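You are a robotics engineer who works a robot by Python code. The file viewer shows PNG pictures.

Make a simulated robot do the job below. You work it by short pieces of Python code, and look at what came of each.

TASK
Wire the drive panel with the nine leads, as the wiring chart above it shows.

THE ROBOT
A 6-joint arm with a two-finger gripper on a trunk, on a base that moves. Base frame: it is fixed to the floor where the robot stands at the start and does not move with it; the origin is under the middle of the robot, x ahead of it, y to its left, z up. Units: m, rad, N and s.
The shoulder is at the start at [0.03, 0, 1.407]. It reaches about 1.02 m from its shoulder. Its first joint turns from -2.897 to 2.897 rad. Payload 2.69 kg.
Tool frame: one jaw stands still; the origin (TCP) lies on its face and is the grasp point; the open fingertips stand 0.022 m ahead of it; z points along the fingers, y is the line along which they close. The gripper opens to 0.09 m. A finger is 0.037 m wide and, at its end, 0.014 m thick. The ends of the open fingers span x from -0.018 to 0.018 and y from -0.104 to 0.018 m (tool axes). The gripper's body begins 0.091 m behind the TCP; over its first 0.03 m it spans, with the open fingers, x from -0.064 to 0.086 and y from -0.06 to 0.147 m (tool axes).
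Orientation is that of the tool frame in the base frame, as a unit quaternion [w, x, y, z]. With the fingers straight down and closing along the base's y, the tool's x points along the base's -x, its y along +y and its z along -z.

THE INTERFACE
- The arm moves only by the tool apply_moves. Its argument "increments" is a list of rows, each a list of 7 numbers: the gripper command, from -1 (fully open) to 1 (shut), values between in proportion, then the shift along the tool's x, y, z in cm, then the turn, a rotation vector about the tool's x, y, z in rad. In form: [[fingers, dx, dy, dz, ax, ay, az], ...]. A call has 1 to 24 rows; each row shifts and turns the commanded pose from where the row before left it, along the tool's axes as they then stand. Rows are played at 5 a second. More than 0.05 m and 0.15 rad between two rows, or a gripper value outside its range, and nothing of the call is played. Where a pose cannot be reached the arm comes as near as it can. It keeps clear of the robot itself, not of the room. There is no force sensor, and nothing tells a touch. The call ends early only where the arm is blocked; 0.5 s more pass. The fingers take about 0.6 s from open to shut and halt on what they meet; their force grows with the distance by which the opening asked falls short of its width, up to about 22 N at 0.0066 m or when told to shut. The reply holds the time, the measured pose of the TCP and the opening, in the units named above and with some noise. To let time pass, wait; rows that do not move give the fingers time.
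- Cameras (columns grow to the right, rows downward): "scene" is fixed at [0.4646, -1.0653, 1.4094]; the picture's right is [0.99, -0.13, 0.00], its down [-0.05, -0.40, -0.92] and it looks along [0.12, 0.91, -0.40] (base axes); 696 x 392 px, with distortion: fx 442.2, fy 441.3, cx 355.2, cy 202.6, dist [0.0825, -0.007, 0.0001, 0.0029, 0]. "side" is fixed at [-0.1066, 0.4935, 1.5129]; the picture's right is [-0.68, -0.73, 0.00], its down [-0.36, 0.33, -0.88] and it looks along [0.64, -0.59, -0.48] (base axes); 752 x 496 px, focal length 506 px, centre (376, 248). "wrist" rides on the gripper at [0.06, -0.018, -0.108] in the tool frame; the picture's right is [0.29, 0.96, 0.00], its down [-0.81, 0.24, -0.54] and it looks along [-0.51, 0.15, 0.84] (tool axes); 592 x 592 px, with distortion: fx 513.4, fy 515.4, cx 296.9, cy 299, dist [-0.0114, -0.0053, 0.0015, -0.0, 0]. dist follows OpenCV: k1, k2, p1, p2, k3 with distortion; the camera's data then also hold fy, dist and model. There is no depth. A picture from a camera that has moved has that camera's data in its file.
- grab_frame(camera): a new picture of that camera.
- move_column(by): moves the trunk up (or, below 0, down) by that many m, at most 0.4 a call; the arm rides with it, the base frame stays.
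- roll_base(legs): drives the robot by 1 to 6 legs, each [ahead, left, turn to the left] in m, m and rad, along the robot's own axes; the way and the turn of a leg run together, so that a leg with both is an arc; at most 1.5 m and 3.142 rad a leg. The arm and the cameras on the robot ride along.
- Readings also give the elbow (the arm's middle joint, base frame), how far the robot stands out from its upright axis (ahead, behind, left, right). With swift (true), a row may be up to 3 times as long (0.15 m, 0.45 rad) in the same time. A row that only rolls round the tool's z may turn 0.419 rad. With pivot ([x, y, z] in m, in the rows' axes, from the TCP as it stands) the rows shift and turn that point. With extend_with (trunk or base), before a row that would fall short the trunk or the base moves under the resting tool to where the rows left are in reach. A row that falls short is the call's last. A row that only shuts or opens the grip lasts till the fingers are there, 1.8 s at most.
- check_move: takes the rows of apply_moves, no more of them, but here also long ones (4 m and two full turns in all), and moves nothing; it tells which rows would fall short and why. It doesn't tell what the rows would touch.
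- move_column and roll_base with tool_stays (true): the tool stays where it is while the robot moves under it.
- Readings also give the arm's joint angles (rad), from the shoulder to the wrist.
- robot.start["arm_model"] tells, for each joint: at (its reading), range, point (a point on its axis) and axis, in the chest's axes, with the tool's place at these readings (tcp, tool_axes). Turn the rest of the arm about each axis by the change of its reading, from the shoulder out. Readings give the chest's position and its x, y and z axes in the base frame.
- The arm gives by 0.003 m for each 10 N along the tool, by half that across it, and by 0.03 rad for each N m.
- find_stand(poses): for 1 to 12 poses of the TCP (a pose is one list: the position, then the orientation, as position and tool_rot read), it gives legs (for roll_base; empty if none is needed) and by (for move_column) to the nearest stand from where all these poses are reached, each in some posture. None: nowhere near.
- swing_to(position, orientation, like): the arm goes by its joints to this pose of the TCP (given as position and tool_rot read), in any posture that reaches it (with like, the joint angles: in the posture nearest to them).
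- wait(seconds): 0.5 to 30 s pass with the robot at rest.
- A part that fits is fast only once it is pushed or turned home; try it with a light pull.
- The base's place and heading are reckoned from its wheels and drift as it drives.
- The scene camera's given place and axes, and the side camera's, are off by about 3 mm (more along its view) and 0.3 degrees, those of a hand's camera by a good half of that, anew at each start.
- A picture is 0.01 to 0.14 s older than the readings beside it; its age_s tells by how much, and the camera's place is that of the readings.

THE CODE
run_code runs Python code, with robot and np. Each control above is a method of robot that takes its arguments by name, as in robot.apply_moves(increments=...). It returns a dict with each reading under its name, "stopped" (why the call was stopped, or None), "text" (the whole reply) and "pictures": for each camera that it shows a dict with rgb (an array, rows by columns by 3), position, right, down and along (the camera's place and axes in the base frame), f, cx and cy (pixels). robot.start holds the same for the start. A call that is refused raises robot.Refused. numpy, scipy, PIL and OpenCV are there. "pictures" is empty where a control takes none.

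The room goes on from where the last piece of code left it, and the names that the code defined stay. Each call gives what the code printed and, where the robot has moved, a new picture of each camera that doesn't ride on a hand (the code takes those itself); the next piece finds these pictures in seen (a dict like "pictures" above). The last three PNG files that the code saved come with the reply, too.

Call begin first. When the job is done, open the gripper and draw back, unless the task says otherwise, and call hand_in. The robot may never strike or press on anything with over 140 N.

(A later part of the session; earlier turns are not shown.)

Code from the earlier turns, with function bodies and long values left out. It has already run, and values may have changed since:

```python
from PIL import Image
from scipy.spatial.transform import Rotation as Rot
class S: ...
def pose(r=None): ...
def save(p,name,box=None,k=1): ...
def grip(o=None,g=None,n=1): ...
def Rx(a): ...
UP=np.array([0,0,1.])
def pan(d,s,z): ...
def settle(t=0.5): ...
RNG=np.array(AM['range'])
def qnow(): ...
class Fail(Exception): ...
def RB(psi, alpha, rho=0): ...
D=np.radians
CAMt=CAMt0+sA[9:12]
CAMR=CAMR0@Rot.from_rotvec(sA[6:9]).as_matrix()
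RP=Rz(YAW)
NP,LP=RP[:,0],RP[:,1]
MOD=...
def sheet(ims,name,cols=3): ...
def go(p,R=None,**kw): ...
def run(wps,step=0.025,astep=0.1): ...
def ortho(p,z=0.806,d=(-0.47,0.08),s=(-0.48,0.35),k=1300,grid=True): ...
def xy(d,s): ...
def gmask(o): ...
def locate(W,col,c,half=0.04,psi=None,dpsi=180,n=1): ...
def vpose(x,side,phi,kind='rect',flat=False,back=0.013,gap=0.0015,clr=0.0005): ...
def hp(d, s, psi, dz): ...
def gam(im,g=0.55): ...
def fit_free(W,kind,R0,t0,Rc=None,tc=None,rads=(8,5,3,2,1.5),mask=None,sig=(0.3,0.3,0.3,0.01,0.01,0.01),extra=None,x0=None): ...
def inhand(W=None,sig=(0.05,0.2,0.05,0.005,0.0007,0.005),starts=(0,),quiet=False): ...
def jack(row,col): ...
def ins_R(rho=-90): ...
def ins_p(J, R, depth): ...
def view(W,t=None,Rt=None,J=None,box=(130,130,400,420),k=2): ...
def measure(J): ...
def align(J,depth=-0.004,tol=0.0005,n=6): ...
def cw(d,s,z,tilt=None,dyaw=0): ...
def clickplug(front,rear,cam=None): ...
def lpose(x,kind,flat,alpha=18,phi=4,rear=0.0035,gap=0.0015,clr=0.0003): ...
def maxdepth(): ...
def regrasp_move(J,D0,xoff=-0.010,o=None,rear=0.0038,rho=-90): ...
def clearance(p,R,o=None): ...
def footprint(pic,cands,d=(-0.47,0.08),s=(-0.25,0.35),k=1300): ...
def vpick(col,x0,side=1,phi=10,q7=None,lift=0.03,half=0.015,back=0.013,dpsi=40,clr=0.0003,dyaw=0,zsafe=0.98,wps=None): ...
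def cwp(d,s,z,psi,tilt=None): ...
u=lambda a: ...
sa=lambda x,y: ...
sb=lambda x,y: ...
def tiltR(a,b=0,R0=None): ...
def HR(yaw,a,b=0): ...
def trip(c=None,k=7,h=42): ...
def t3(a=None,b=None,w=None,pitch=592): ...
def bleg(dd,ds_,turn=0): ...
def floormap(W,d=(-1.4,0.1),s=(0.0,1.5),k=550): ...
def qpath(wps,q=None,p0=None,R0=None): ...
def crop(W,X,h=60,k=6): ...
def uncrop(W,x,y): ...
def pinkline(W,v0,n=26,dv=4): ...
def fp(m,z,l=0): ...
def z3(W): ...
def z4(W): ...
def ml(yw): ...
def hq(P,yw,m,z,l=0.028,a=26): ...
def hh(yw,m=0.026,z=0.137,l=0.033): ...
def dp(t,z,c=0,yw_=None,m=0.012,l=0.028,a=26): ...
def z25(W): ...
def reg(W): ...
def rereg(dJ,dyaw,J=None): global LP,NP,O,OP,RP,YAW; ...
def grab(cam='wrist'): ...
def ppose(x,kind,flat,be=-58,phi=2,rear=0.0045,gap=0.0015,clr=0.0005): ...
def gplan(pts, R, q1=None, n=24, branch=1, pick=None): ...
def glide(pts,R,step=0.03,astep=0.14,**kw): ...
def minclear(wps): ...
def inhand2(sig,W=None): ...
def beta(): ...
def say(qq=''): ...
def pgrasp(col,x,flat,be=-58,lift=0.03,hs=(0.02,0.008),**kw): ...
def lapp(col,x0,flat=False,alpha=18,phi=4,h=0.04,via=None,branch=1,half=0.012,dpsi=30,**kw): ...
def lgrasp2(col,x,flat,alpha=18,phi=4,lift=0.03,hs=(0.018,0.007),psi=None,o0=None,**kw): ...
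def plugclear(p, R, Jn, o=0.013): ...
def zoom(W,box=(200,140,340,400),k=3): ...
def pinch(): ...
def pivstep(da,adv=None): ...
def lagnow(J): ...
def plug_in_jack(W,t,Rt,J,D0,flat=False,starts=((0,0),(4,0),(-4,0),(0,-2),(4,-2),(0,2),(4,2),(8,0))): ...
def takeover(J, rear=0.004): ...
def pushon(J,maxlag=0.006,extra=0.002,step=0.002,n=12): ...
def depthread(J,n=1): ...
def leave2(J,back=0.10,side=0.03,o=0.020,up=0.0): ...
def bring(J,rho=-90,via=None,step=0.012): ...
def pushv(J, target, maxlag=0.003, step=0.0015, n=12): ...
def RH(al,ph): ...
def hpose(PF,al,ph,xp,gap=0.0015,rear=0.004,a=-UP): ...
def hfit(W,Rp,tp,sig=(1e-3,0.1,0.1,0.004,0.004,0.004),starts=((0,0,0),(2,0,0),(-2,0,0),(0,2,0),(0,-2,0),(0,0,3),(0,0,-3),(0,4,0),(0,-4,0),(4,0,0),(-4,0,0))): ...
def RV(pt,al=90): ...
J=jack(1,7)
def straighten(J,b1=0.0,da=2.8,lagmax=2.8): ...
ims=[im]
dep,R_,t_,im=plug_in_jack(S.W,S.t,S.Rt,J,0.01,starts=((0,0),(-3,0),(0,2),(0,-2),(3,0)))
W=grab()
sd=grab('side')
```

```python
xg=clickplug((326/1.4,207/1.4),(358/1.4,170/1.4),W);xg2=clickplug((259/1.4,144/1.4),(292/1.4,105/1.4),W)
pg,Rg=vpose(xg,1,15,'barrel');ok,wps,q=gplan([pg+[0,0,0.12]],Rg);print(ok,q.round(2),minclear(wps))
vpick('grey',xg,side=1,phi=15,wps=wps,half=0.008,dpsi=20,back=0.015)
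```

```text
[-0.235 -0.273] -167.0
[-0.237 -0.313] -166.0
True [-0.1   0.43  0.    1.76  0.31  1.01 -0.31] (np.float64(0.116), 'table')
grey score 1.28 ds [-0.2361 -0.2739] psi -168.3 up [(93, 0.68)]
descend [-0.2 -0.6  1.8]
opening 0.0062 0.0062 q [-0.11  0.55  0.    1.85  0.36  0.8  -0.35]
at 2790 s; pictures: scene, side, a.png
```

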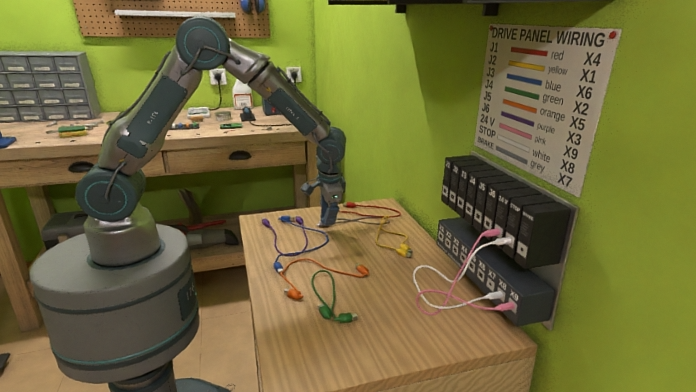

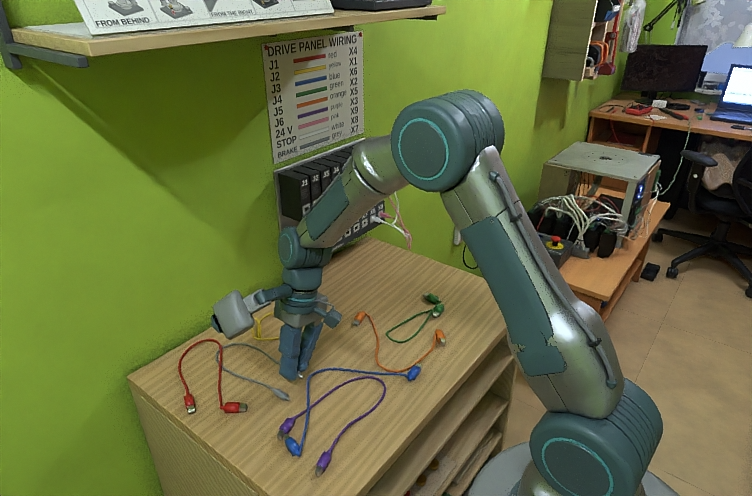

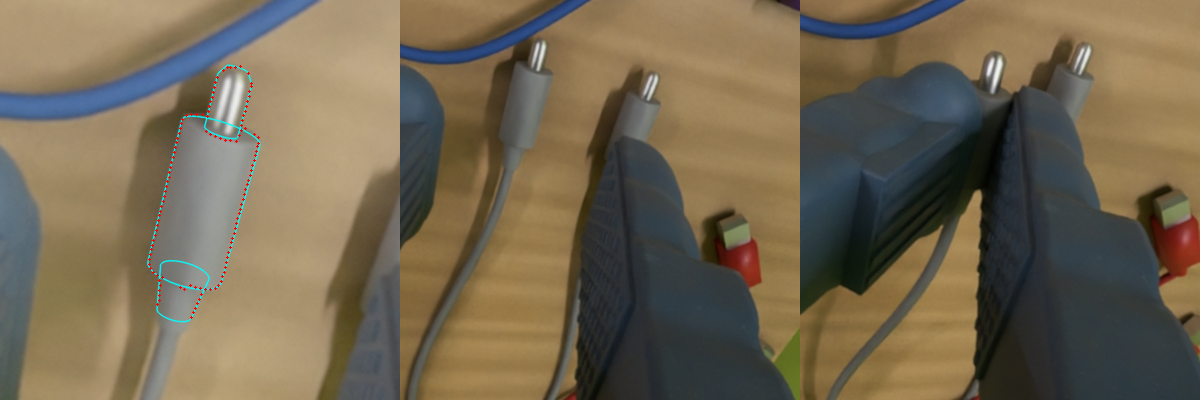

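```python
go(S.held['p']+UP*0.001,step=0.008);settle();grip(0.019,n=2);go(S.cp-UP*0.0035,step=0.004);settle();print((pose()[0]-S.cp)*1000)
print(grip(g=1,n=2));S.held['p'][2]=pose()[0][2];go(S.cp+UP*0.03,step=0.01);settle();print(S.last['opening']);save(grab(),'a.png',(100,100,500,500),1.5)
```

```text
[ 1.3733 -0.8428  2.1093]
0.0086
0.0086
at 2797 s; pictures: scene, side, a.png
```

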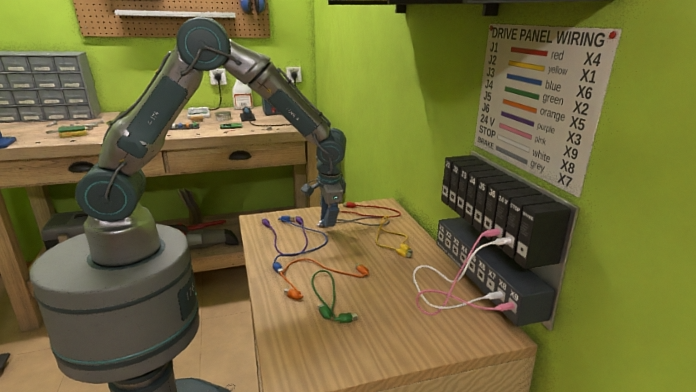

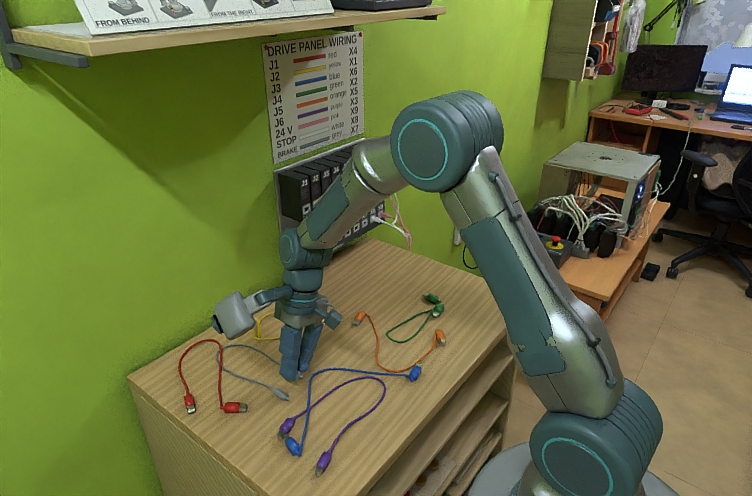

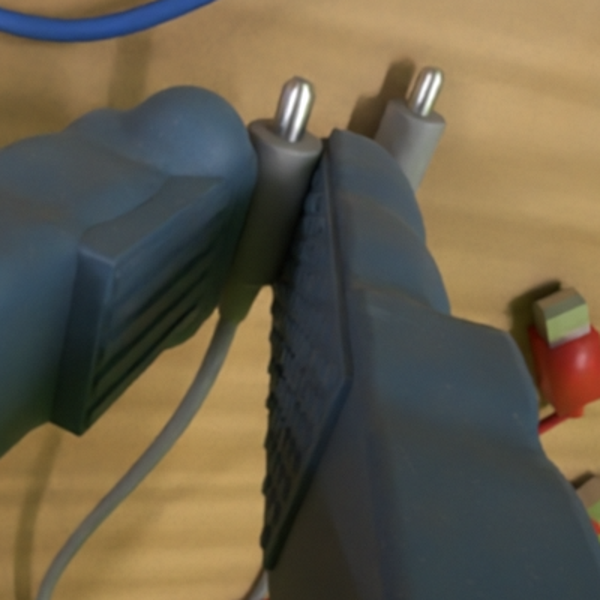

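```python
wps=[hp(-0.30,-0.27,-168,0.04),hp(-0.40,-0.255,-168,0.05)]
qpath(wps);run(wps,step=0.01);settle();print(S.last['opening'])
save(grab('side'),'a.png',(150,300,430,490),4)
```

```text
True [-0.286 -0.275  0.861] [-0.08  0.42  0.    2.05  0.39  0.74 -0.42] elbow [-0.55 -0.24  1.36] wrist [-0.28 -0.21  1.09]
True [-0.386 -0.26   0.871] [-0.02  0.23  0.    2.33  0.42  0.68 -0.53] elbow [-0.62 -0.24  1.39] wrist [-0.38 -0.2   1.1 ]
0.0086
at 2801 s; pictures: scene, side, a.png
```

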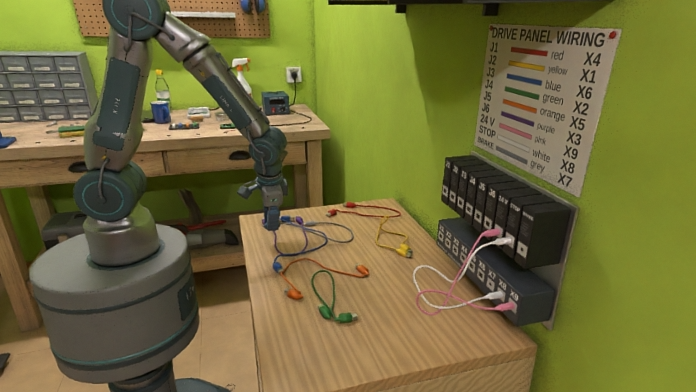

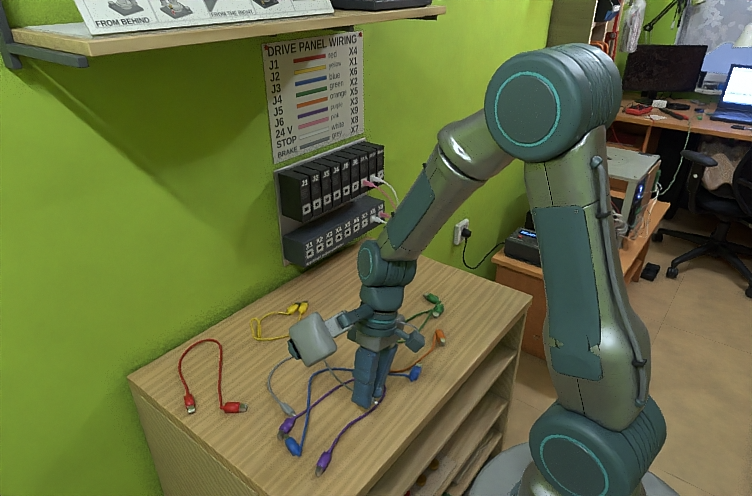

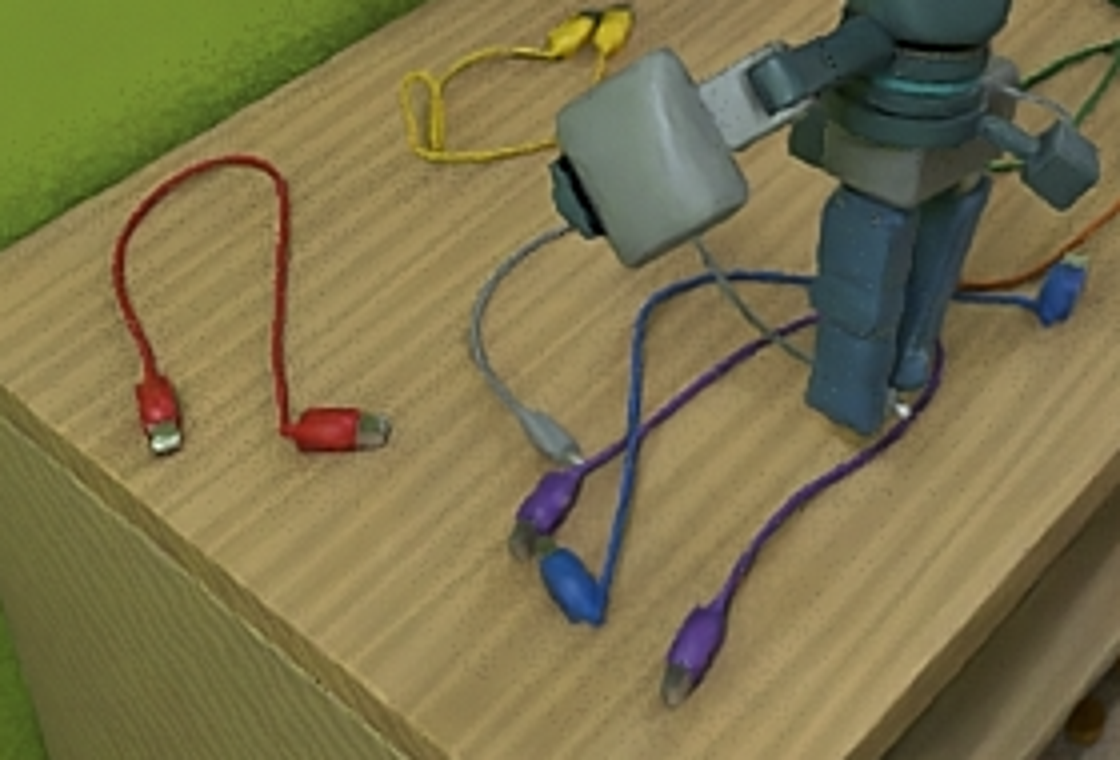

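```python
print(RNG.round(2).tolist())
wps=[cw(-0.33,-0.27,1.0,0,0),cw(-0.30,-0.28,1.13,0,-60),cw(-0.30,-0.27,1.22,20,-130),cw(-0.30,-0.26,1.30,40,-160)]
qpath(wps);print(minclear(wps))
```

```text
[[-2.86, 2.86], [-1.47, 2.06], [0.0, 0.0], [0.03, 2.57], [-2.86, 2.86], [-2.01, 2.01], [-3.0, 3.0]]
True [-0.33 -0.27  1.  ] [-0.06  0.12  0.    2.03  0.3   1.04 -0.3 ] elbow [-0.66 -0.25  1.4 ] wrist [-0.33 -0.21  1.23]
True [-0.3  -0.28  1.13] [-0.15 -0.04  0.    1.86  0.16  1.11  0.93] elbow [-0.72 -0.25  1.41] wrist [-0.35 -0.25  1.36]
True [-0.3  -0.27  1.22] [-0.33 -0.21  0.    1.87 -0.27  0.98  2.53] elbow [-0.8  -0.25  1.41] wrist [-0.42 -0.3   1.42]
False [-0.3  -0.26  1.3 ] [-0.38 -0.3   0.    1.82 -0.47  0.93  3.24] elbow [-0.83 -0.24  1.41] wrist [-0.46 -0.31  1.46]
(np.float64(0.055), 'shelf')
at 2801 s; pictures: none, as the robot has not moved
```

```python
wps=[cw(-0.33,-0.27,1.0,0,0),cw(-0.29,-0.29,1.13,0,-40),cw(-0.28,-0.30,1.22,20,-90),cw(-0.28,-0.29,1.31,35,-125)]
qpath(wps);print(minclear(wps));run(wps,step=0.012,astep=0.08);robot.wait(seconds=2.5);settle();print(S.last['opening'])
```

```text
True [-0.33 -0.27  1.  ] [-0.06  0.12  0.    2.03  0.3   1.04 -0.3 ] elbow [-0.66 -0.25  1.4 ] wrist [-0.33 -0.21  1.23]
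True [-0.29 -0.29  1.13] [-0.14  0.03  0.    1.79  0.23  1.19  0.53] elbow [-0.7  -0.25  1.41] wrist [-0.33 -0.24  1.36]
True [-0.28 -0.3   1.22] [-0.27 -0.2   0.    1.87  0.01  0.86  1.58] elbow [-0.79 -0.25  1.41] wrist [-0.42 -0.29  1.41]
True [-0.28 -0.29  1.31] [-0.36 -0.28  0.    1.79 -0.3   0.84  2.47] elbow [-0.82 -0.24  1.41] wrist [-0.46 -0.31  1.47]
(np.float64(0.025), 'shelf')
0.0086
at 2815 s; pictures: scene, side
```

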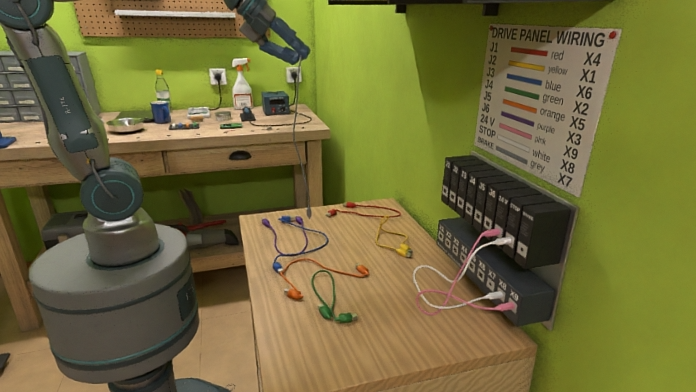

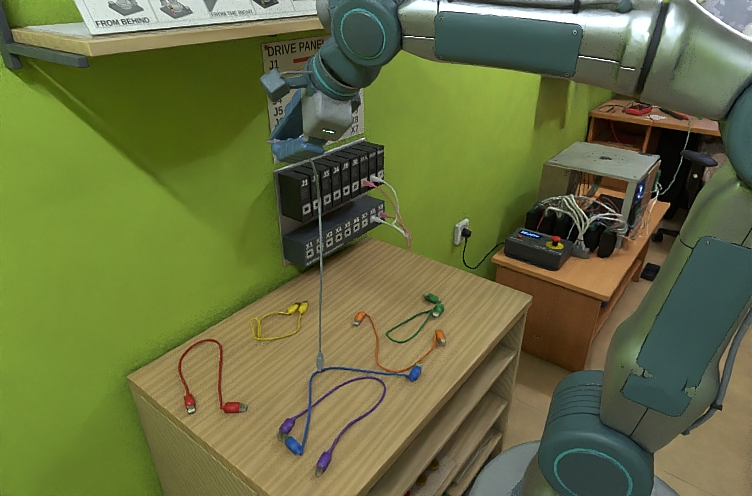

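```python
wps=[cw(-0.235,-0.29,1.305,55,-128),cw(-0.20,-0.27,1.27,58,-130),cw(-0.17,-0.21,1.20,45,-133),cw(-0.14,-0.11,1.08,22,-138),cwp(-0.13,-0.02,0.96,28,5),hp(-0.12,0.03,22,0.05),hp(-0.115,0.04,22,0.012)]
qpath(wps);print(minclear(wps))
if minclear(wps)[0]>0.008: run(wps,step=0.011,astep=0.07);settle();print(S.last['opening']);save(grab(),'a.png')
```

```text
False [-0.235 -0.29   1.305] [-0.36 -0.28  0.    1.98 -0.77  0.38  3.02] elbow [-0.82 -0.24  1.41] wrist [-0.45 -0.31  1.4 ]
False [-0.2  -0.27  1.27] [-0.32 -0.19  0.    2.03 -1.22  0.29  3.52] elbow [-0.79 -0.25  1.41] wrist [-0.42 -0.3   1.35]
False [-0.17 -0.21  1.2 ] [-0.2  -0.04  0.    1.94 -0.77  0.38  3.12] elbow [-0.73 -0.26  1.41] wrist [-0.36 -0.27  1.33]
False [-0.14 -0.11  1.08] [-0.03  0.27  0.    1.7  -0.4   0.67  2.81] elbow [-0.61 -0.23  1.39] wrist [-0.25 -0.18  1.28]
True [-0.13 -0.02  0.96] [ 0.11  0.58  0.    1.47 -0.29  0.87  2.72] elbow [-0.5  -0.18  1.32] wrist [-0.17 -0.09  1.19]
True [-0.133  0.037  0.871] [ 0.19  0.77  0.    1.37 -0.28  0.87  2.74] elbow [-0.46 -0.14  1.27] wrist [-0.15 -0.02  1.1 ]
True [-0.128  0.047  0.833] [ 0.2   0.84  0.    1.35 -0.3   0.82  2.74] elbow [-0.44 -0.13  1.25] wrist [-0.14 -0.01  1.06]
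(np.float64(0.012), 'table')
Traceback (most recent call last):
  File "code343", line 3, in <module>
    if minclear(wps)[0]>0.008: run(wps,step=0.011,astep=0.07);settle();print(S.last['opening']);save(grab(),'a.png')
                               ~~~^^^^^^^^^^^^^^^^^^^^^^^^^^^
  File "code31", line 10, in run
    if not ok: raise Fail('plan not ok %s'%q)
               ^^^^^^^^^^^^^^^^^^^^^^^^^^^^^^
Fail: plan not ok [-0.3622 -0.2786  0.      1.9835 -0.7676  0.3836  3.0209]
at 2815 s; pictures: none, as the robot has not moved
```

```python
wps=[cw(-0.245,-0.29,1.30,45,-112),cw(-0.21,-0.27,1.265,46,-112),cw(-0.17,-0.21,1.20,38,-120),cw(-0.14,-0.11,1.08,20,-133),cwp(-0.13,-0.02,0.96,28,5),hp(-0.12,0.03,22,0.05),hp(-0.115,0.04,22,0.012)]
qpath(wps);print(minclear(wps))
if minclear(wps)[0]>0.008: run(wps,step=0.011,astep=0.07);settle();print(S.last['opening']);save(grab(),'a.png')
```

```text
True [-0.245 -0.29   1.3  ] [-0.31 -0.27  0.    1.91 -0.32  0.5   2.29] elbow [-0.82 -0.24  1.41] wrist [-0.45 -0.3   1.42]
True [-0.21  -0.27   1.265] [-0.27 -0.19  0.    1.95 -0.42  0.38  2.39] elbow [-0.79 -0.25  1.41] wrist [-0.42 -0.29  1.38]
True [-0.17 -0.21  1.2 ] [-0.17 -0.02  0.    1.88 -0.44  0.45  2.56] elbow [-0.72 -0.25  1.41] wrist [-0.35 -0.25  1.35]
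True [-0.14 -0.11  1.08] [-0.02  0.27  0.    1.69 -0.35  0.69  2.68] elbow [-0.6  -0.23  1.39] wrist [-0.25 -0.18  1.28]
True [-0.13 -0.02  0.96] [ 0.11  0.58  0.    1.47 -0.29  0.87  2.72] elbow [-0.5  -0.18  1.32] wrist [-0.17 -0.09  1.19]
True [-0.133  0.037  0.871] [ 0.19  0.77  0.    1.37 -0.28  0.87  2.74] elbow [-0.46 -0.14  1.27] wrist [-0.15 -0.02  1.1 ]
True [-0.128  0.047  0.833] [ 0.2   0.84  0.    1.35 -0.3   0.82  2.74] elbow [-0.44 -0.13  1.25] wrist [-0.14 -0.01  1.06]
(np.float64(0.011), 'shelf')
0.0086
at 2834 s; pictures: scene, side, a.png
```

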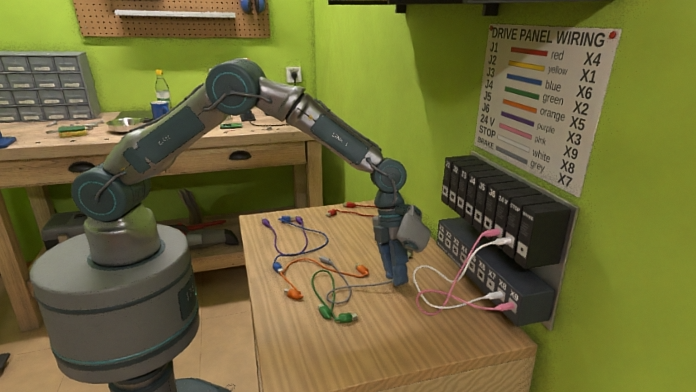

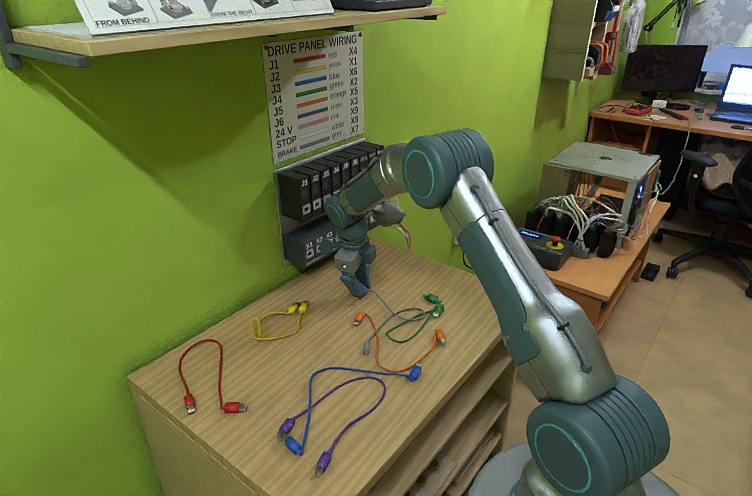

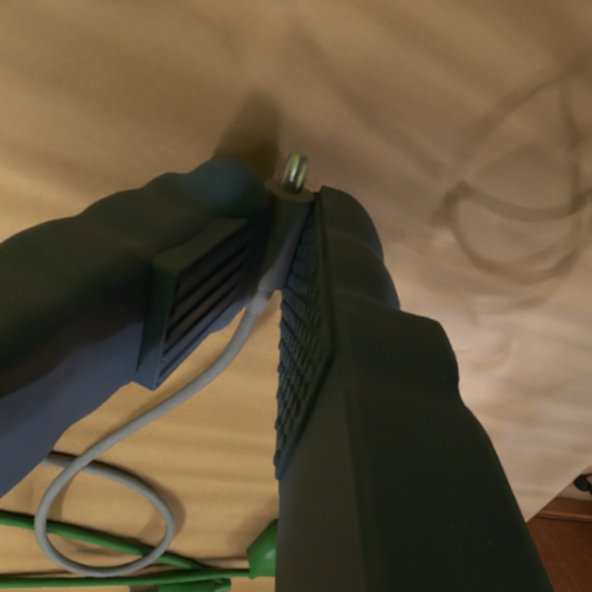

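```python
def setdown(col,d,s,psi,dz=0.0012,h=0.055):
    go(*hp(d,s,psi,0.012),step=0.008);go(*hp(d,s,psi,dz),step=0.005);settle();grip(0.019 if not S.held.get('flat') else 0.021,n=3);settle();grip(0.032,n=2);go(S.cp+[0,0,h],step=0.012);settle();W=grab()
    x,fl,im=locate(W,col,xy(d,s)-0.013*u(D(psi)),0.03,D(psi),70)[0];S.W,S.im=W,im
    return x,fl
x,fl=setdown('grey',-0.108,0.03,36)
fpim=footprint(grab('scene'),[lpose(x,'barrel',False,16,4,rear=0.004)],d=(-0.42,0.02),s=(-0.15,0.32))
sheet([fpim,S.W['rgb'],S.im],'a.png')
```

```text
grey score 0.99 ds [-0.1054  0.0293] psi 9.4 up [(85, 0.63)]
at 2841 s; pictures: scene, side, a.png
```

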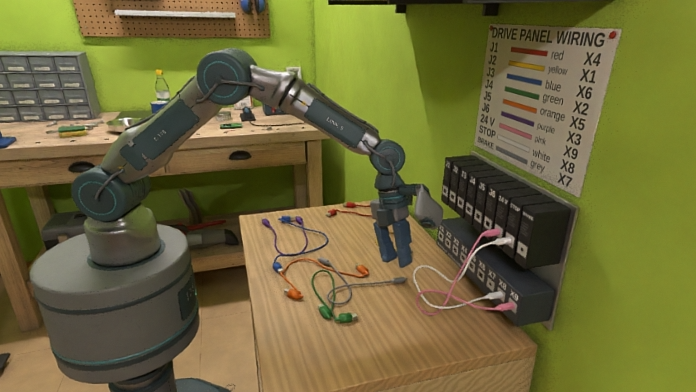

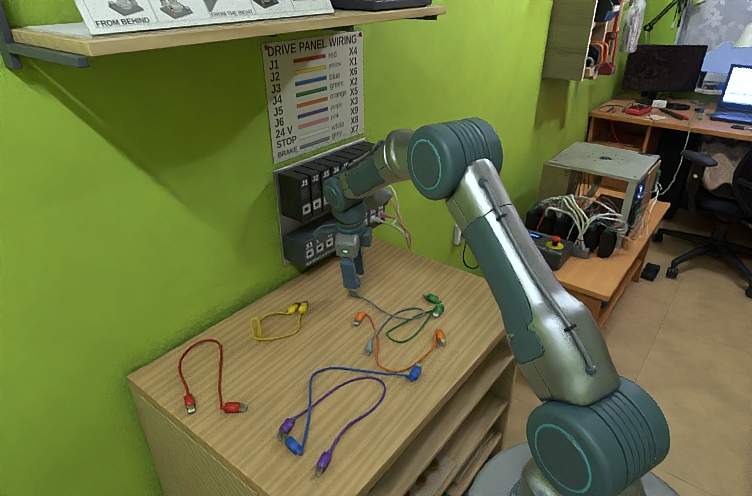

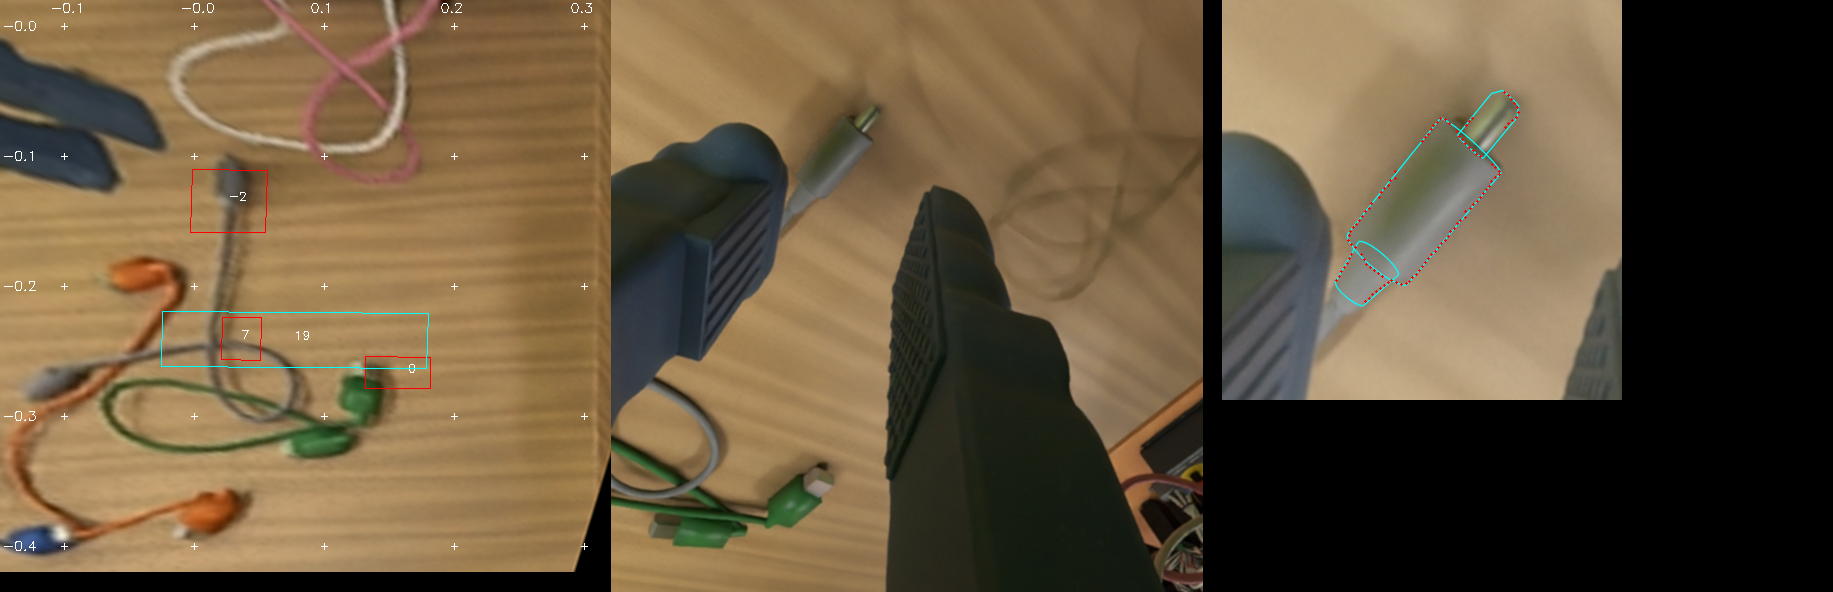

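```python
xs=x.copy();x,fl=lapp('grey',np.r_[x[:2],D(24)],alpha=16,phi=4,rear=0.004,via=[pan(-0.2,0.02,0.98)])
lgrasp2('grey',x,False,16,4,lift=0.03,hs=(0.016,0.007),psi=D(25),rear=0.004,clr=-0.0005)
```

```text
grey score 1.23 ds [-0.1069  0.0296] psi 9.4 up [(73, 0.74)]
clearances [ 6. 18. -1.  1.]
 h 0.016 (87, 0.75) moved 1.1 psi 8.6
 h 0.007 (96, 0.8) moved 0.3 psi 9.1
 refit (96, 0.8) need [-0.5  0.6 -6.5] psi 9.1
 refit (96, 0.8) need [-0.4 -0.8 -0.6] psi 9.2
expected [-11.   -6.1  22.8] alpha 16.1
opening 0.0109 0.0109 q [0.54 0.86 0.   1.84 2.03 1.06 0.34]
in hand (38, 0.86) [-11.7  -6.5  23.4] alpha 12.6 side -2.4 roll 4.1 open 0.0109
maxdepth 5.0
at 2859 s; pictures: scene, side, a.png
```

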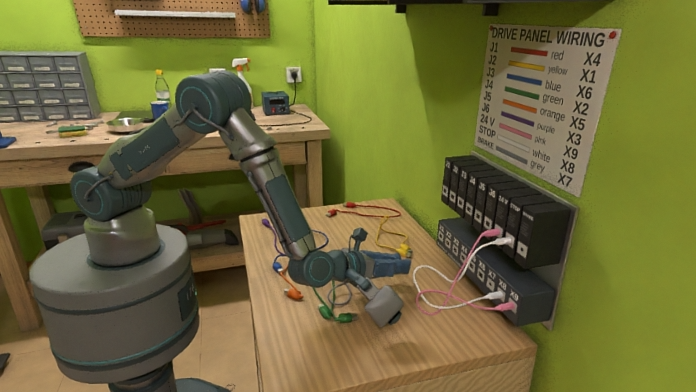

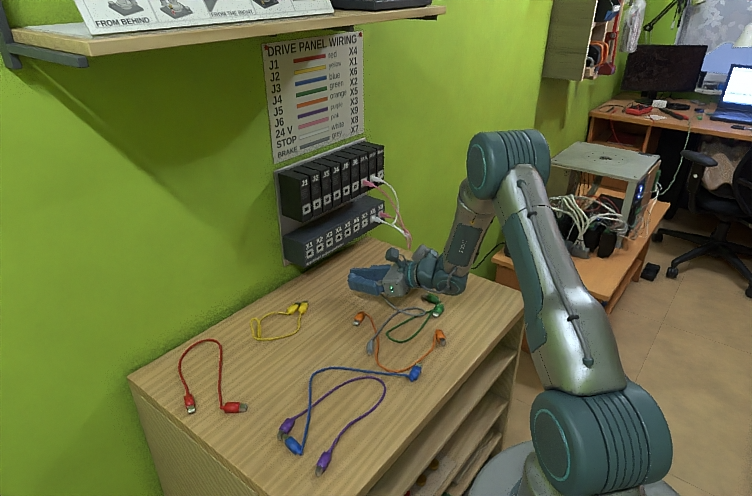

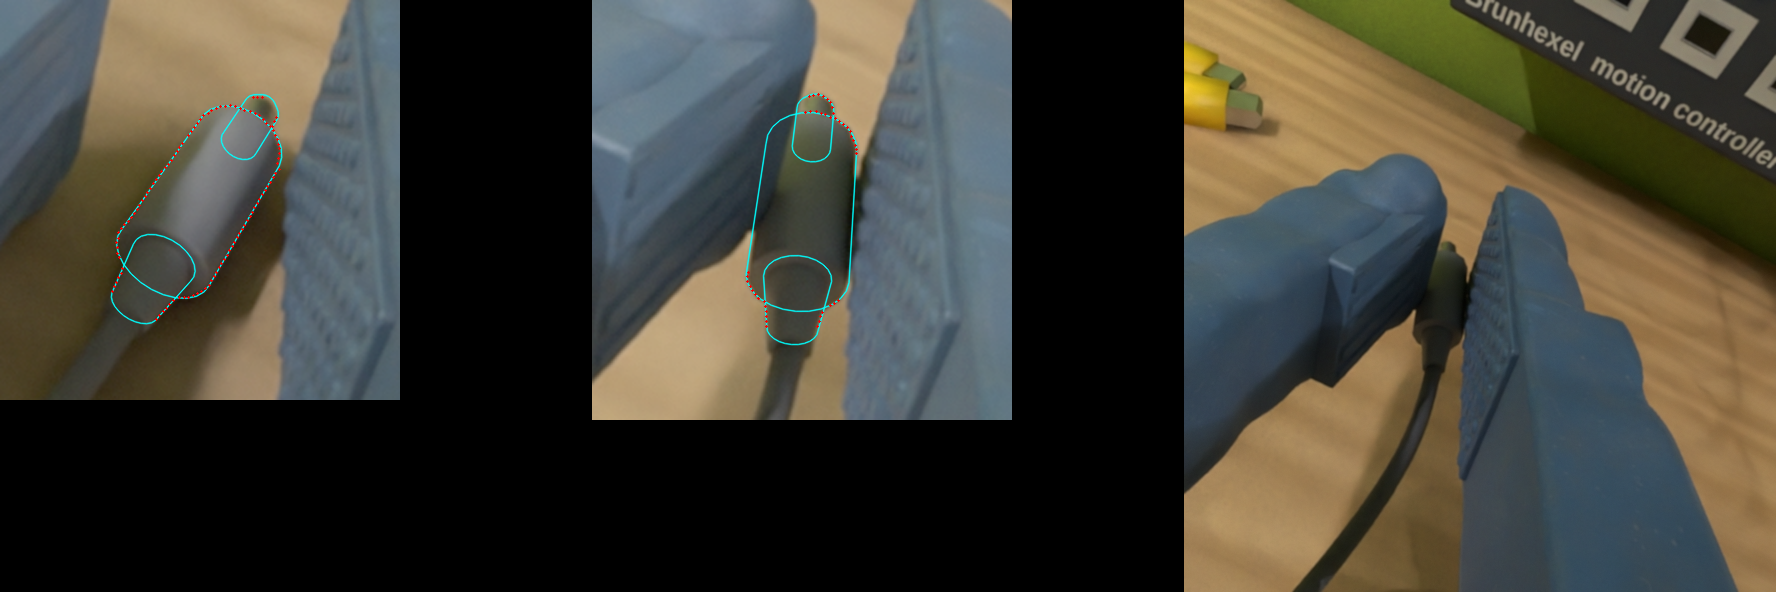

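```python
J=jack(0,7)
def bring(J,rho=-90,via=None,step=0.012):
    R=ins_R(rho);wps=via(R) if via else [(S.cp+[0,0,0.08],S.cR),(ins_p(J,R,-0.09)+LP*0.04,R),(ins_p(J,R,-0.04),R)]
    wps+=[(ins_p(J,R,-0.02),R)];run(wps,step=step,astep=0.07);settle()
    if S.last['opening']<0.008: raise Fail('lost')
    im=inhand(sig=(0.05,0.05,0.03,0.001,0.0005,0.0007));print('maxdepth %.1f'%(maxdepth()*1000),'q',qnow().round(2));e=measure(J)
    sheet([im,S.W['rgb'],view(S.W,S.t,S.Rt,J)],'a.png')
bring(J,-90,via=lambda R:[(S.cp+[0,0,0.06],S.cR),(ins_p(J,R,-0.06)+LP*0.14+UP*0.02,R),(ins_p(J,R,-0.022)+LP*0.09,R)])
```

```text
in hand (39, 0.8) [-11.5  -6.5  23.7] alpha 15.3 side -2.9 roll 4.2 open 0.0109
maxdepth 4.1 q [ 0.53  1.03  0.    1.51  2.59  1.09 -1.27]
tip (in,left,up) mm [-18.03   0.62  -1.4 ] axis yaw 2.6 pitch -0.5 n 75 read [-17.8   0.    0.4]
at 2871 s; pictures: scene, side, a.png
```

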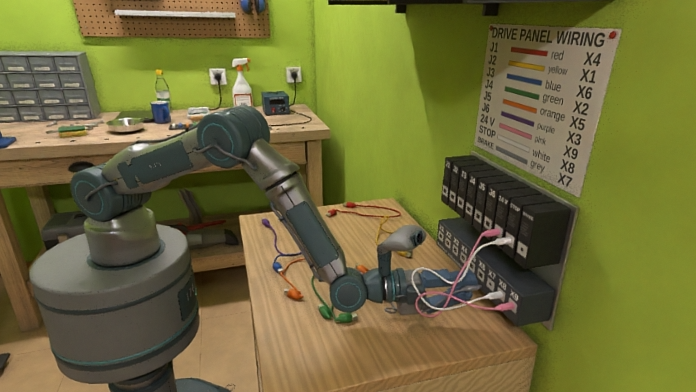

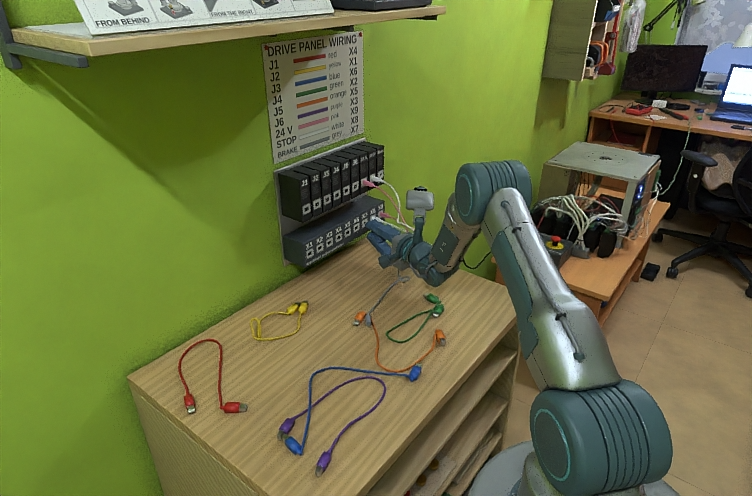

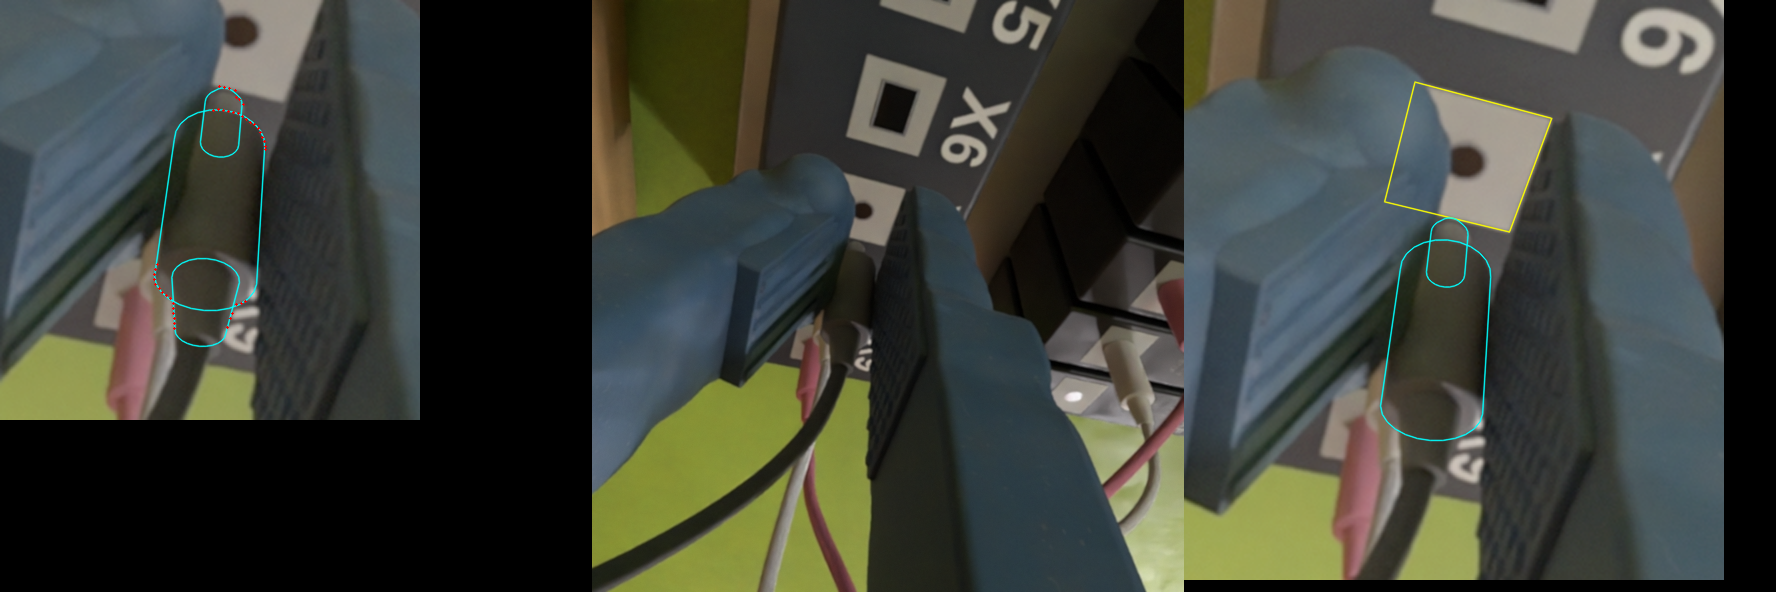

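```python
go(S.cp+NP*0.012,step=0.005);align(J,-0.0025,tol=0.0005,n=6);ims=[zoom(S.W)]
S.pen=0.010;e=pushv(J,0.0043,maxlag=0.0024);ims+=[zoom(S.W),view(S.W,S.t,S.Rt,J,box=(200,140,340,400),k=3)];print('jaw',clearance(S.t,S.Rt))
sheet(ims,'a.png',cols=4)
```

```text
tip (in,left,up) mm [-6.19  1.16 -0.8 ] axis yaw 2.5 pitch -0.5 n 65 read [-7.   1.5 -0.4]
tip (in,left,up) mm [-3.15  0.43  0.29] axis yaw 2.5 pitch -0.6 n 63 read [-3.8 -0.7  0.9]
tip (in,left,up) mm [-3.14  0.41  0.29] axis yaw 2.6 pitch -0.5 n 66 read [-3.8 -0.7  0.9]
-1.4(1.0 0.6) lag -0.2 | 0.4(-0.4 -0.3) lag -0.6 | 1.4(-0.6 -0.3) lag -0.1 | 2.3(-0.5 -0.4) lag 0.5 | 3.4(-0.5 -0.5) lag 1.0 | 3.9(-0.5 -0.5) lag 1.9 | 5.1(-0.5 -0.5) lag 2.3 open 0.0109
jaw (np.float64(9.504916311594031e-05), 'lower')
at 2888 s; pictures: scene, side, a.png
```

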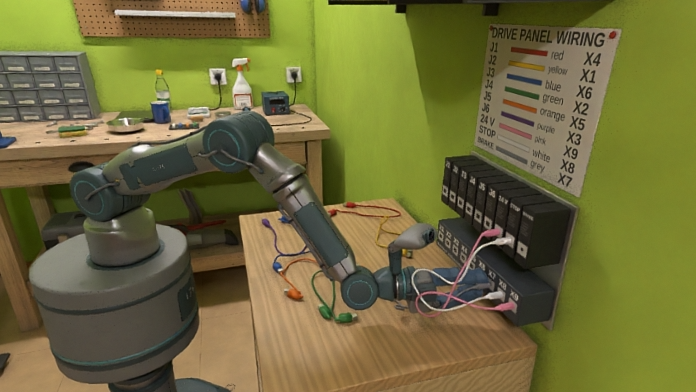

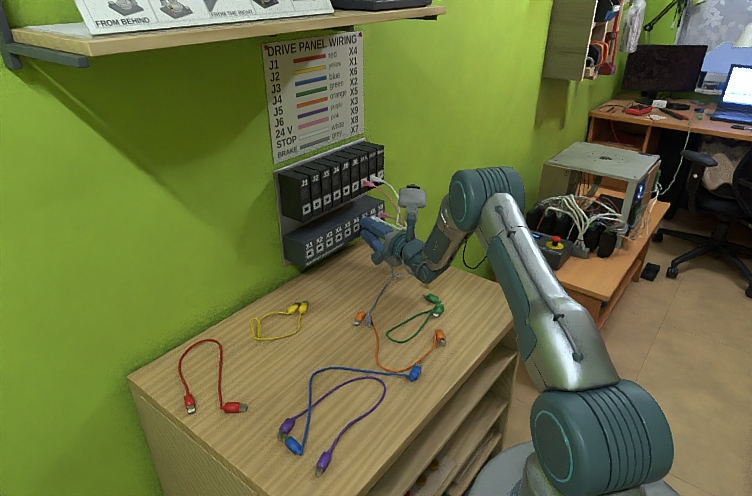

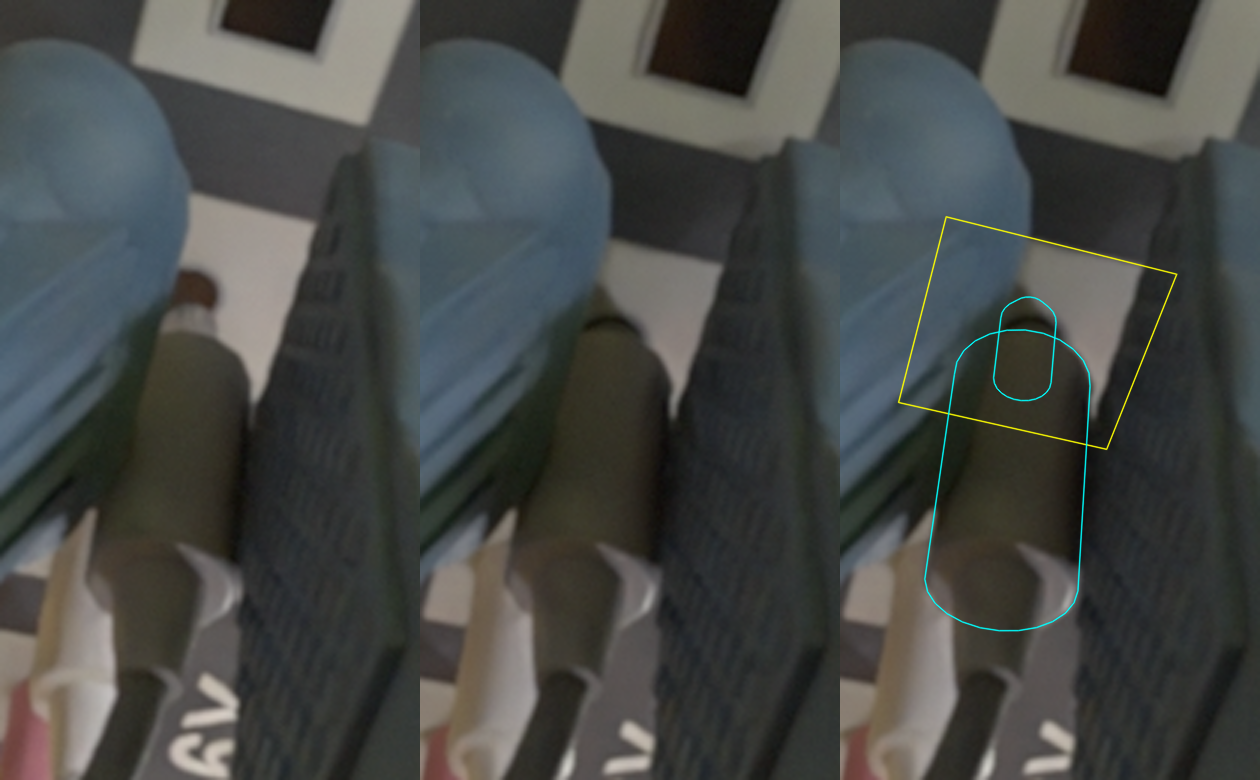

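```python
regrasp_move(J,0.004,xoff=-0.010,rho=-90,o=0.017)
dep,R_,t_,im=plug_in_jack(S.W,S.t,S.Rt,J,0.004);sheet([gam(im,0.7),gam(S.W['rgb'],0.7)],'a.png')
```

```text
tip (in,left,up) mm [6.38 0.99 0.95] axis yaw 0.0 pitch 0.1 n 81 read [5.1 0.1 2.4]
tip (in,left,up) mm [ 5.19 -0.52  0.11] axis yaw -0.0 pitch 0.1 n 80 read [ 3.1 -1.2  0.9]
plug in jack (28, 0.4) depth 4.8 yaw -0.1 pitch -0.9 in tool [-9.6 -7.6 23.6] beta -0.1 side -1.0
at 2893 s; pictures: scene, side, a.png
```

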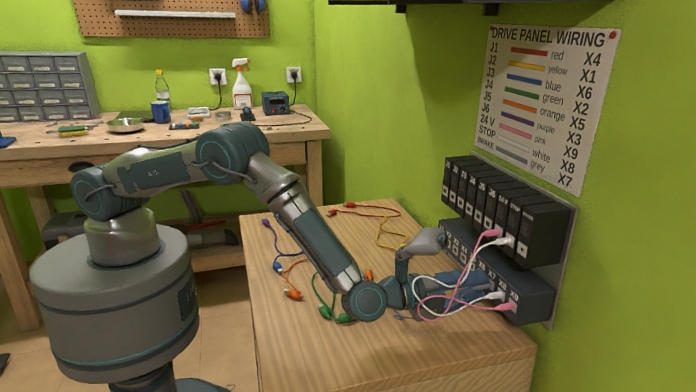

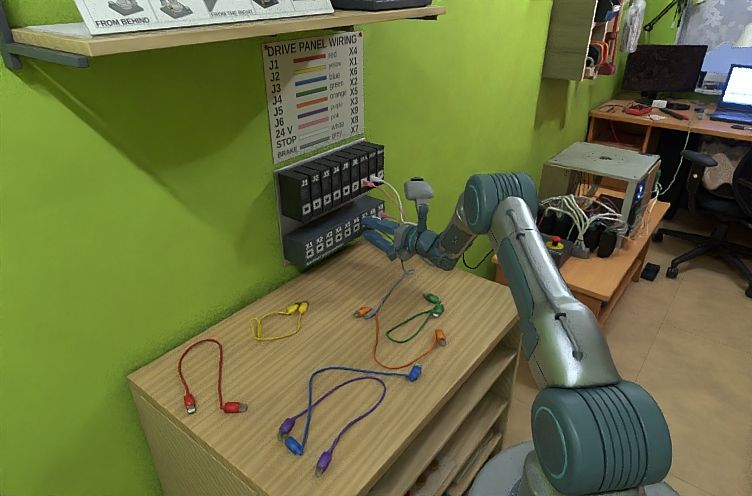

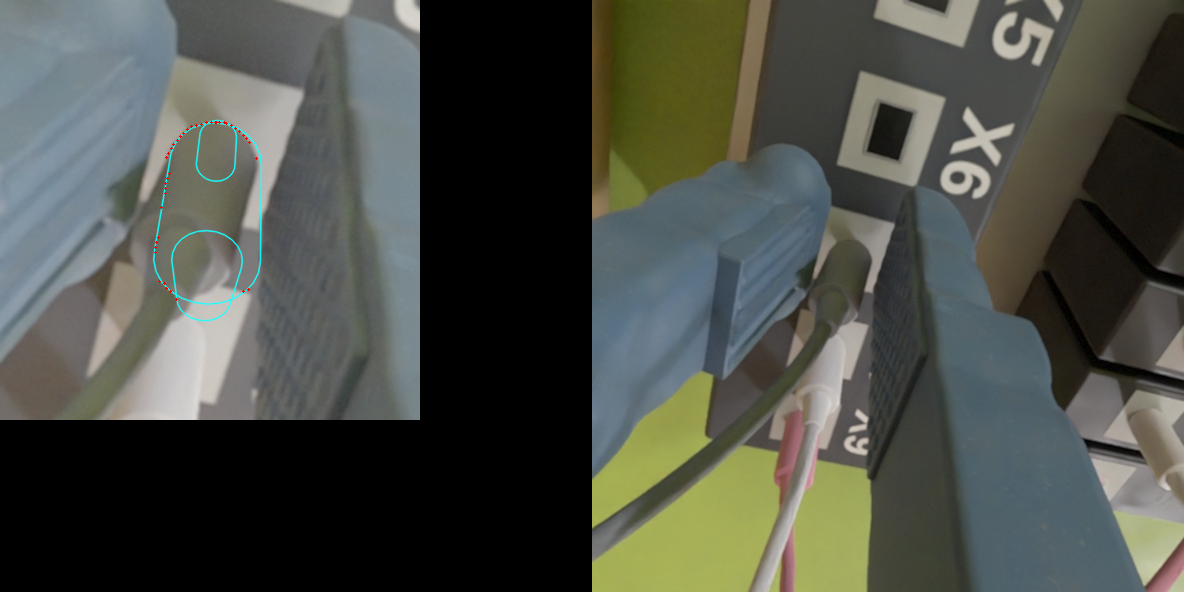

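```python
def plug_in_jack(W,t,Rt,J,D0,flat=False,starts=None):
    M=MOD[S.kind];res=[]
    def ex(R,t_):
        a=R[:,0];m=t_+a*((J-t_)@NP)/(a@NP);return ((m-J)@RP)[1:]/0.0004
    if starts is None: starts=[(0,0,0),(0,4,0),(0,8,0),(-5,4,0),(5,4,0),(-5,8,0),(5,8,0),(5,0,0),(-5,0,0),(0,0,2),(0,0,-2),(0,5,2),(0,5,-2),(9,4,0),(-9,4,0)]
    for st in starts:
        da,dp_,dd=st if len(st)==3 else (st[0],0,st[1])
        R0=Rot.from_rotvec(Rt[:,1]*D(da)-LP*D(dp_)).as_matrix()@RP@Rx(np.pi/2);t0=J+R0[:,0]*(D0+dd/1000-M['nl'])
        res.append(fit_free(W,S.kind,R0,t0,Rt@CAMR,t+Rt@CAMt,sig=(0.02 if S.kind=='rect' else 1e-3,0.06,0.06,0.003,0.003,0.003),mask=gmask(W['opening']),extra=ex,rads=(5,3,2,1.5)))
        if res[-1][2][1]>0.78: break
    R_,t_,qq,im=max(res,key=lambda r:r[2][0]*r[2][1])
    a=R_[:,0]@RP;dep=(t_-J)@NP+M['nl'];at=Rt.T@R_[:,0];print('plug in jack',qq,'depth %.1f'%(dep*1000),'yaw %.1f pitch %.1f'%tuple(np.degrees(a[1:])),'in tool',(Rt.T@(t_-t)*1000).round(1),'beta %.1f side %.1f'%tuple(np.degrees(at[:2])))
    S.pj=(R_,t_)
    return dep,R_,t_,im
dep,R_,t_,im=plug_in_jack(S.W,S.t,S.Rt,J,0.004);Image.fromarray(gam(im,0.8)).resize((840,840)).save('a.png')
```

```text
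plug in jack (58, 0.78) depth 5.3 yaw -1.0 pitch 6.0 in tool [-10.   -7.8  24.1] beta -1.0 side 5.9
at 2893 s; pictures: a.png
```

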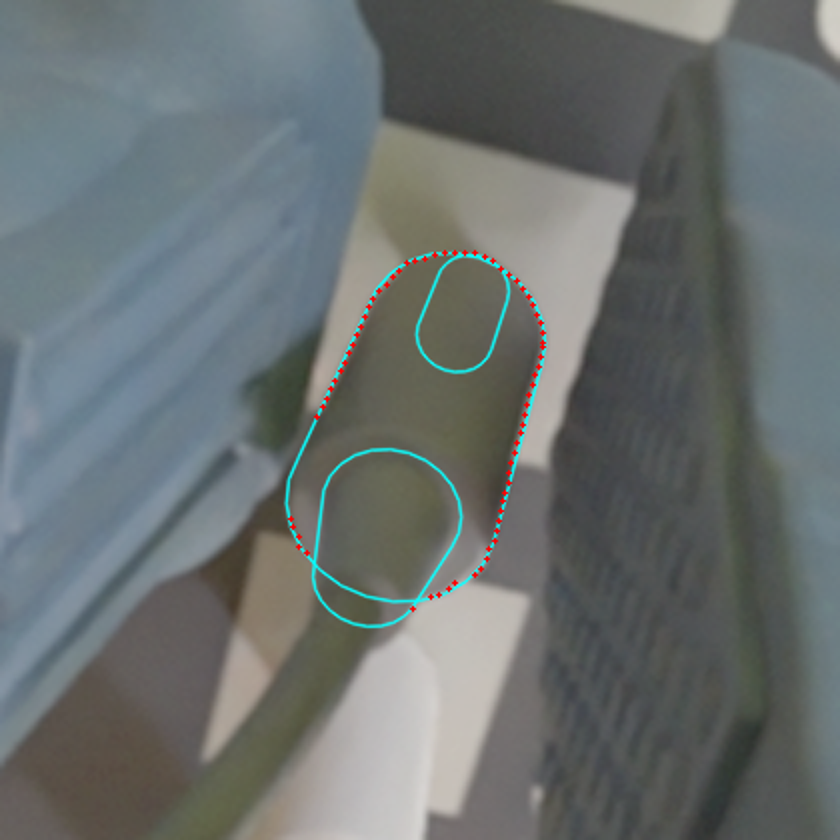

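```python
def finish(J,maxlag=0.005):
    takeover(J,rear=0.0036);e=pushv(J,MOD[S.kind]['nl']+0.003,maxlag=maxlag,step=0.002,n=13);print('lag %.1f'%lagnow(J),'jaw %.1f'%(clearance(S.t,S.Rt)[0]*1000))
    dep,R_,t_,im=plug_in_jack(S.W,S.t,S.Rt,J,min(e[0],MOD[S.kind]['nl']),starts=((0,0),(-3,0),(0,2),(0,-2),(3,0)));sheet([gam(im,0.7),zoom(S.W,k=1.6)],'a.png');return dep
finish(J)
```

```text
opening 0.0115 pinch x -9.6 shift 0.1
tip (in,left,up) mm [ 5.46 -0.08  0.24] axis yaw -0.0 pitch 0.1 n 77 read [ 3.4 -0.9  1.2]
5.5(-0.1 0.2) lag 2.0 | 5.7(-0.1 0.2) lag 3.8 | 6.2(-0.1 0.2) lag 5.2 open 0.0115
lag 1.8 jaw 5.7
plug in jack (24, 0.89) depth 4.6 yaw -1.8 pitch -1.3 in tool [-9.4 -6.4 22.4] beta -1.6 side -1.2
at 2897 s; pictures: scene, side, a.png
```

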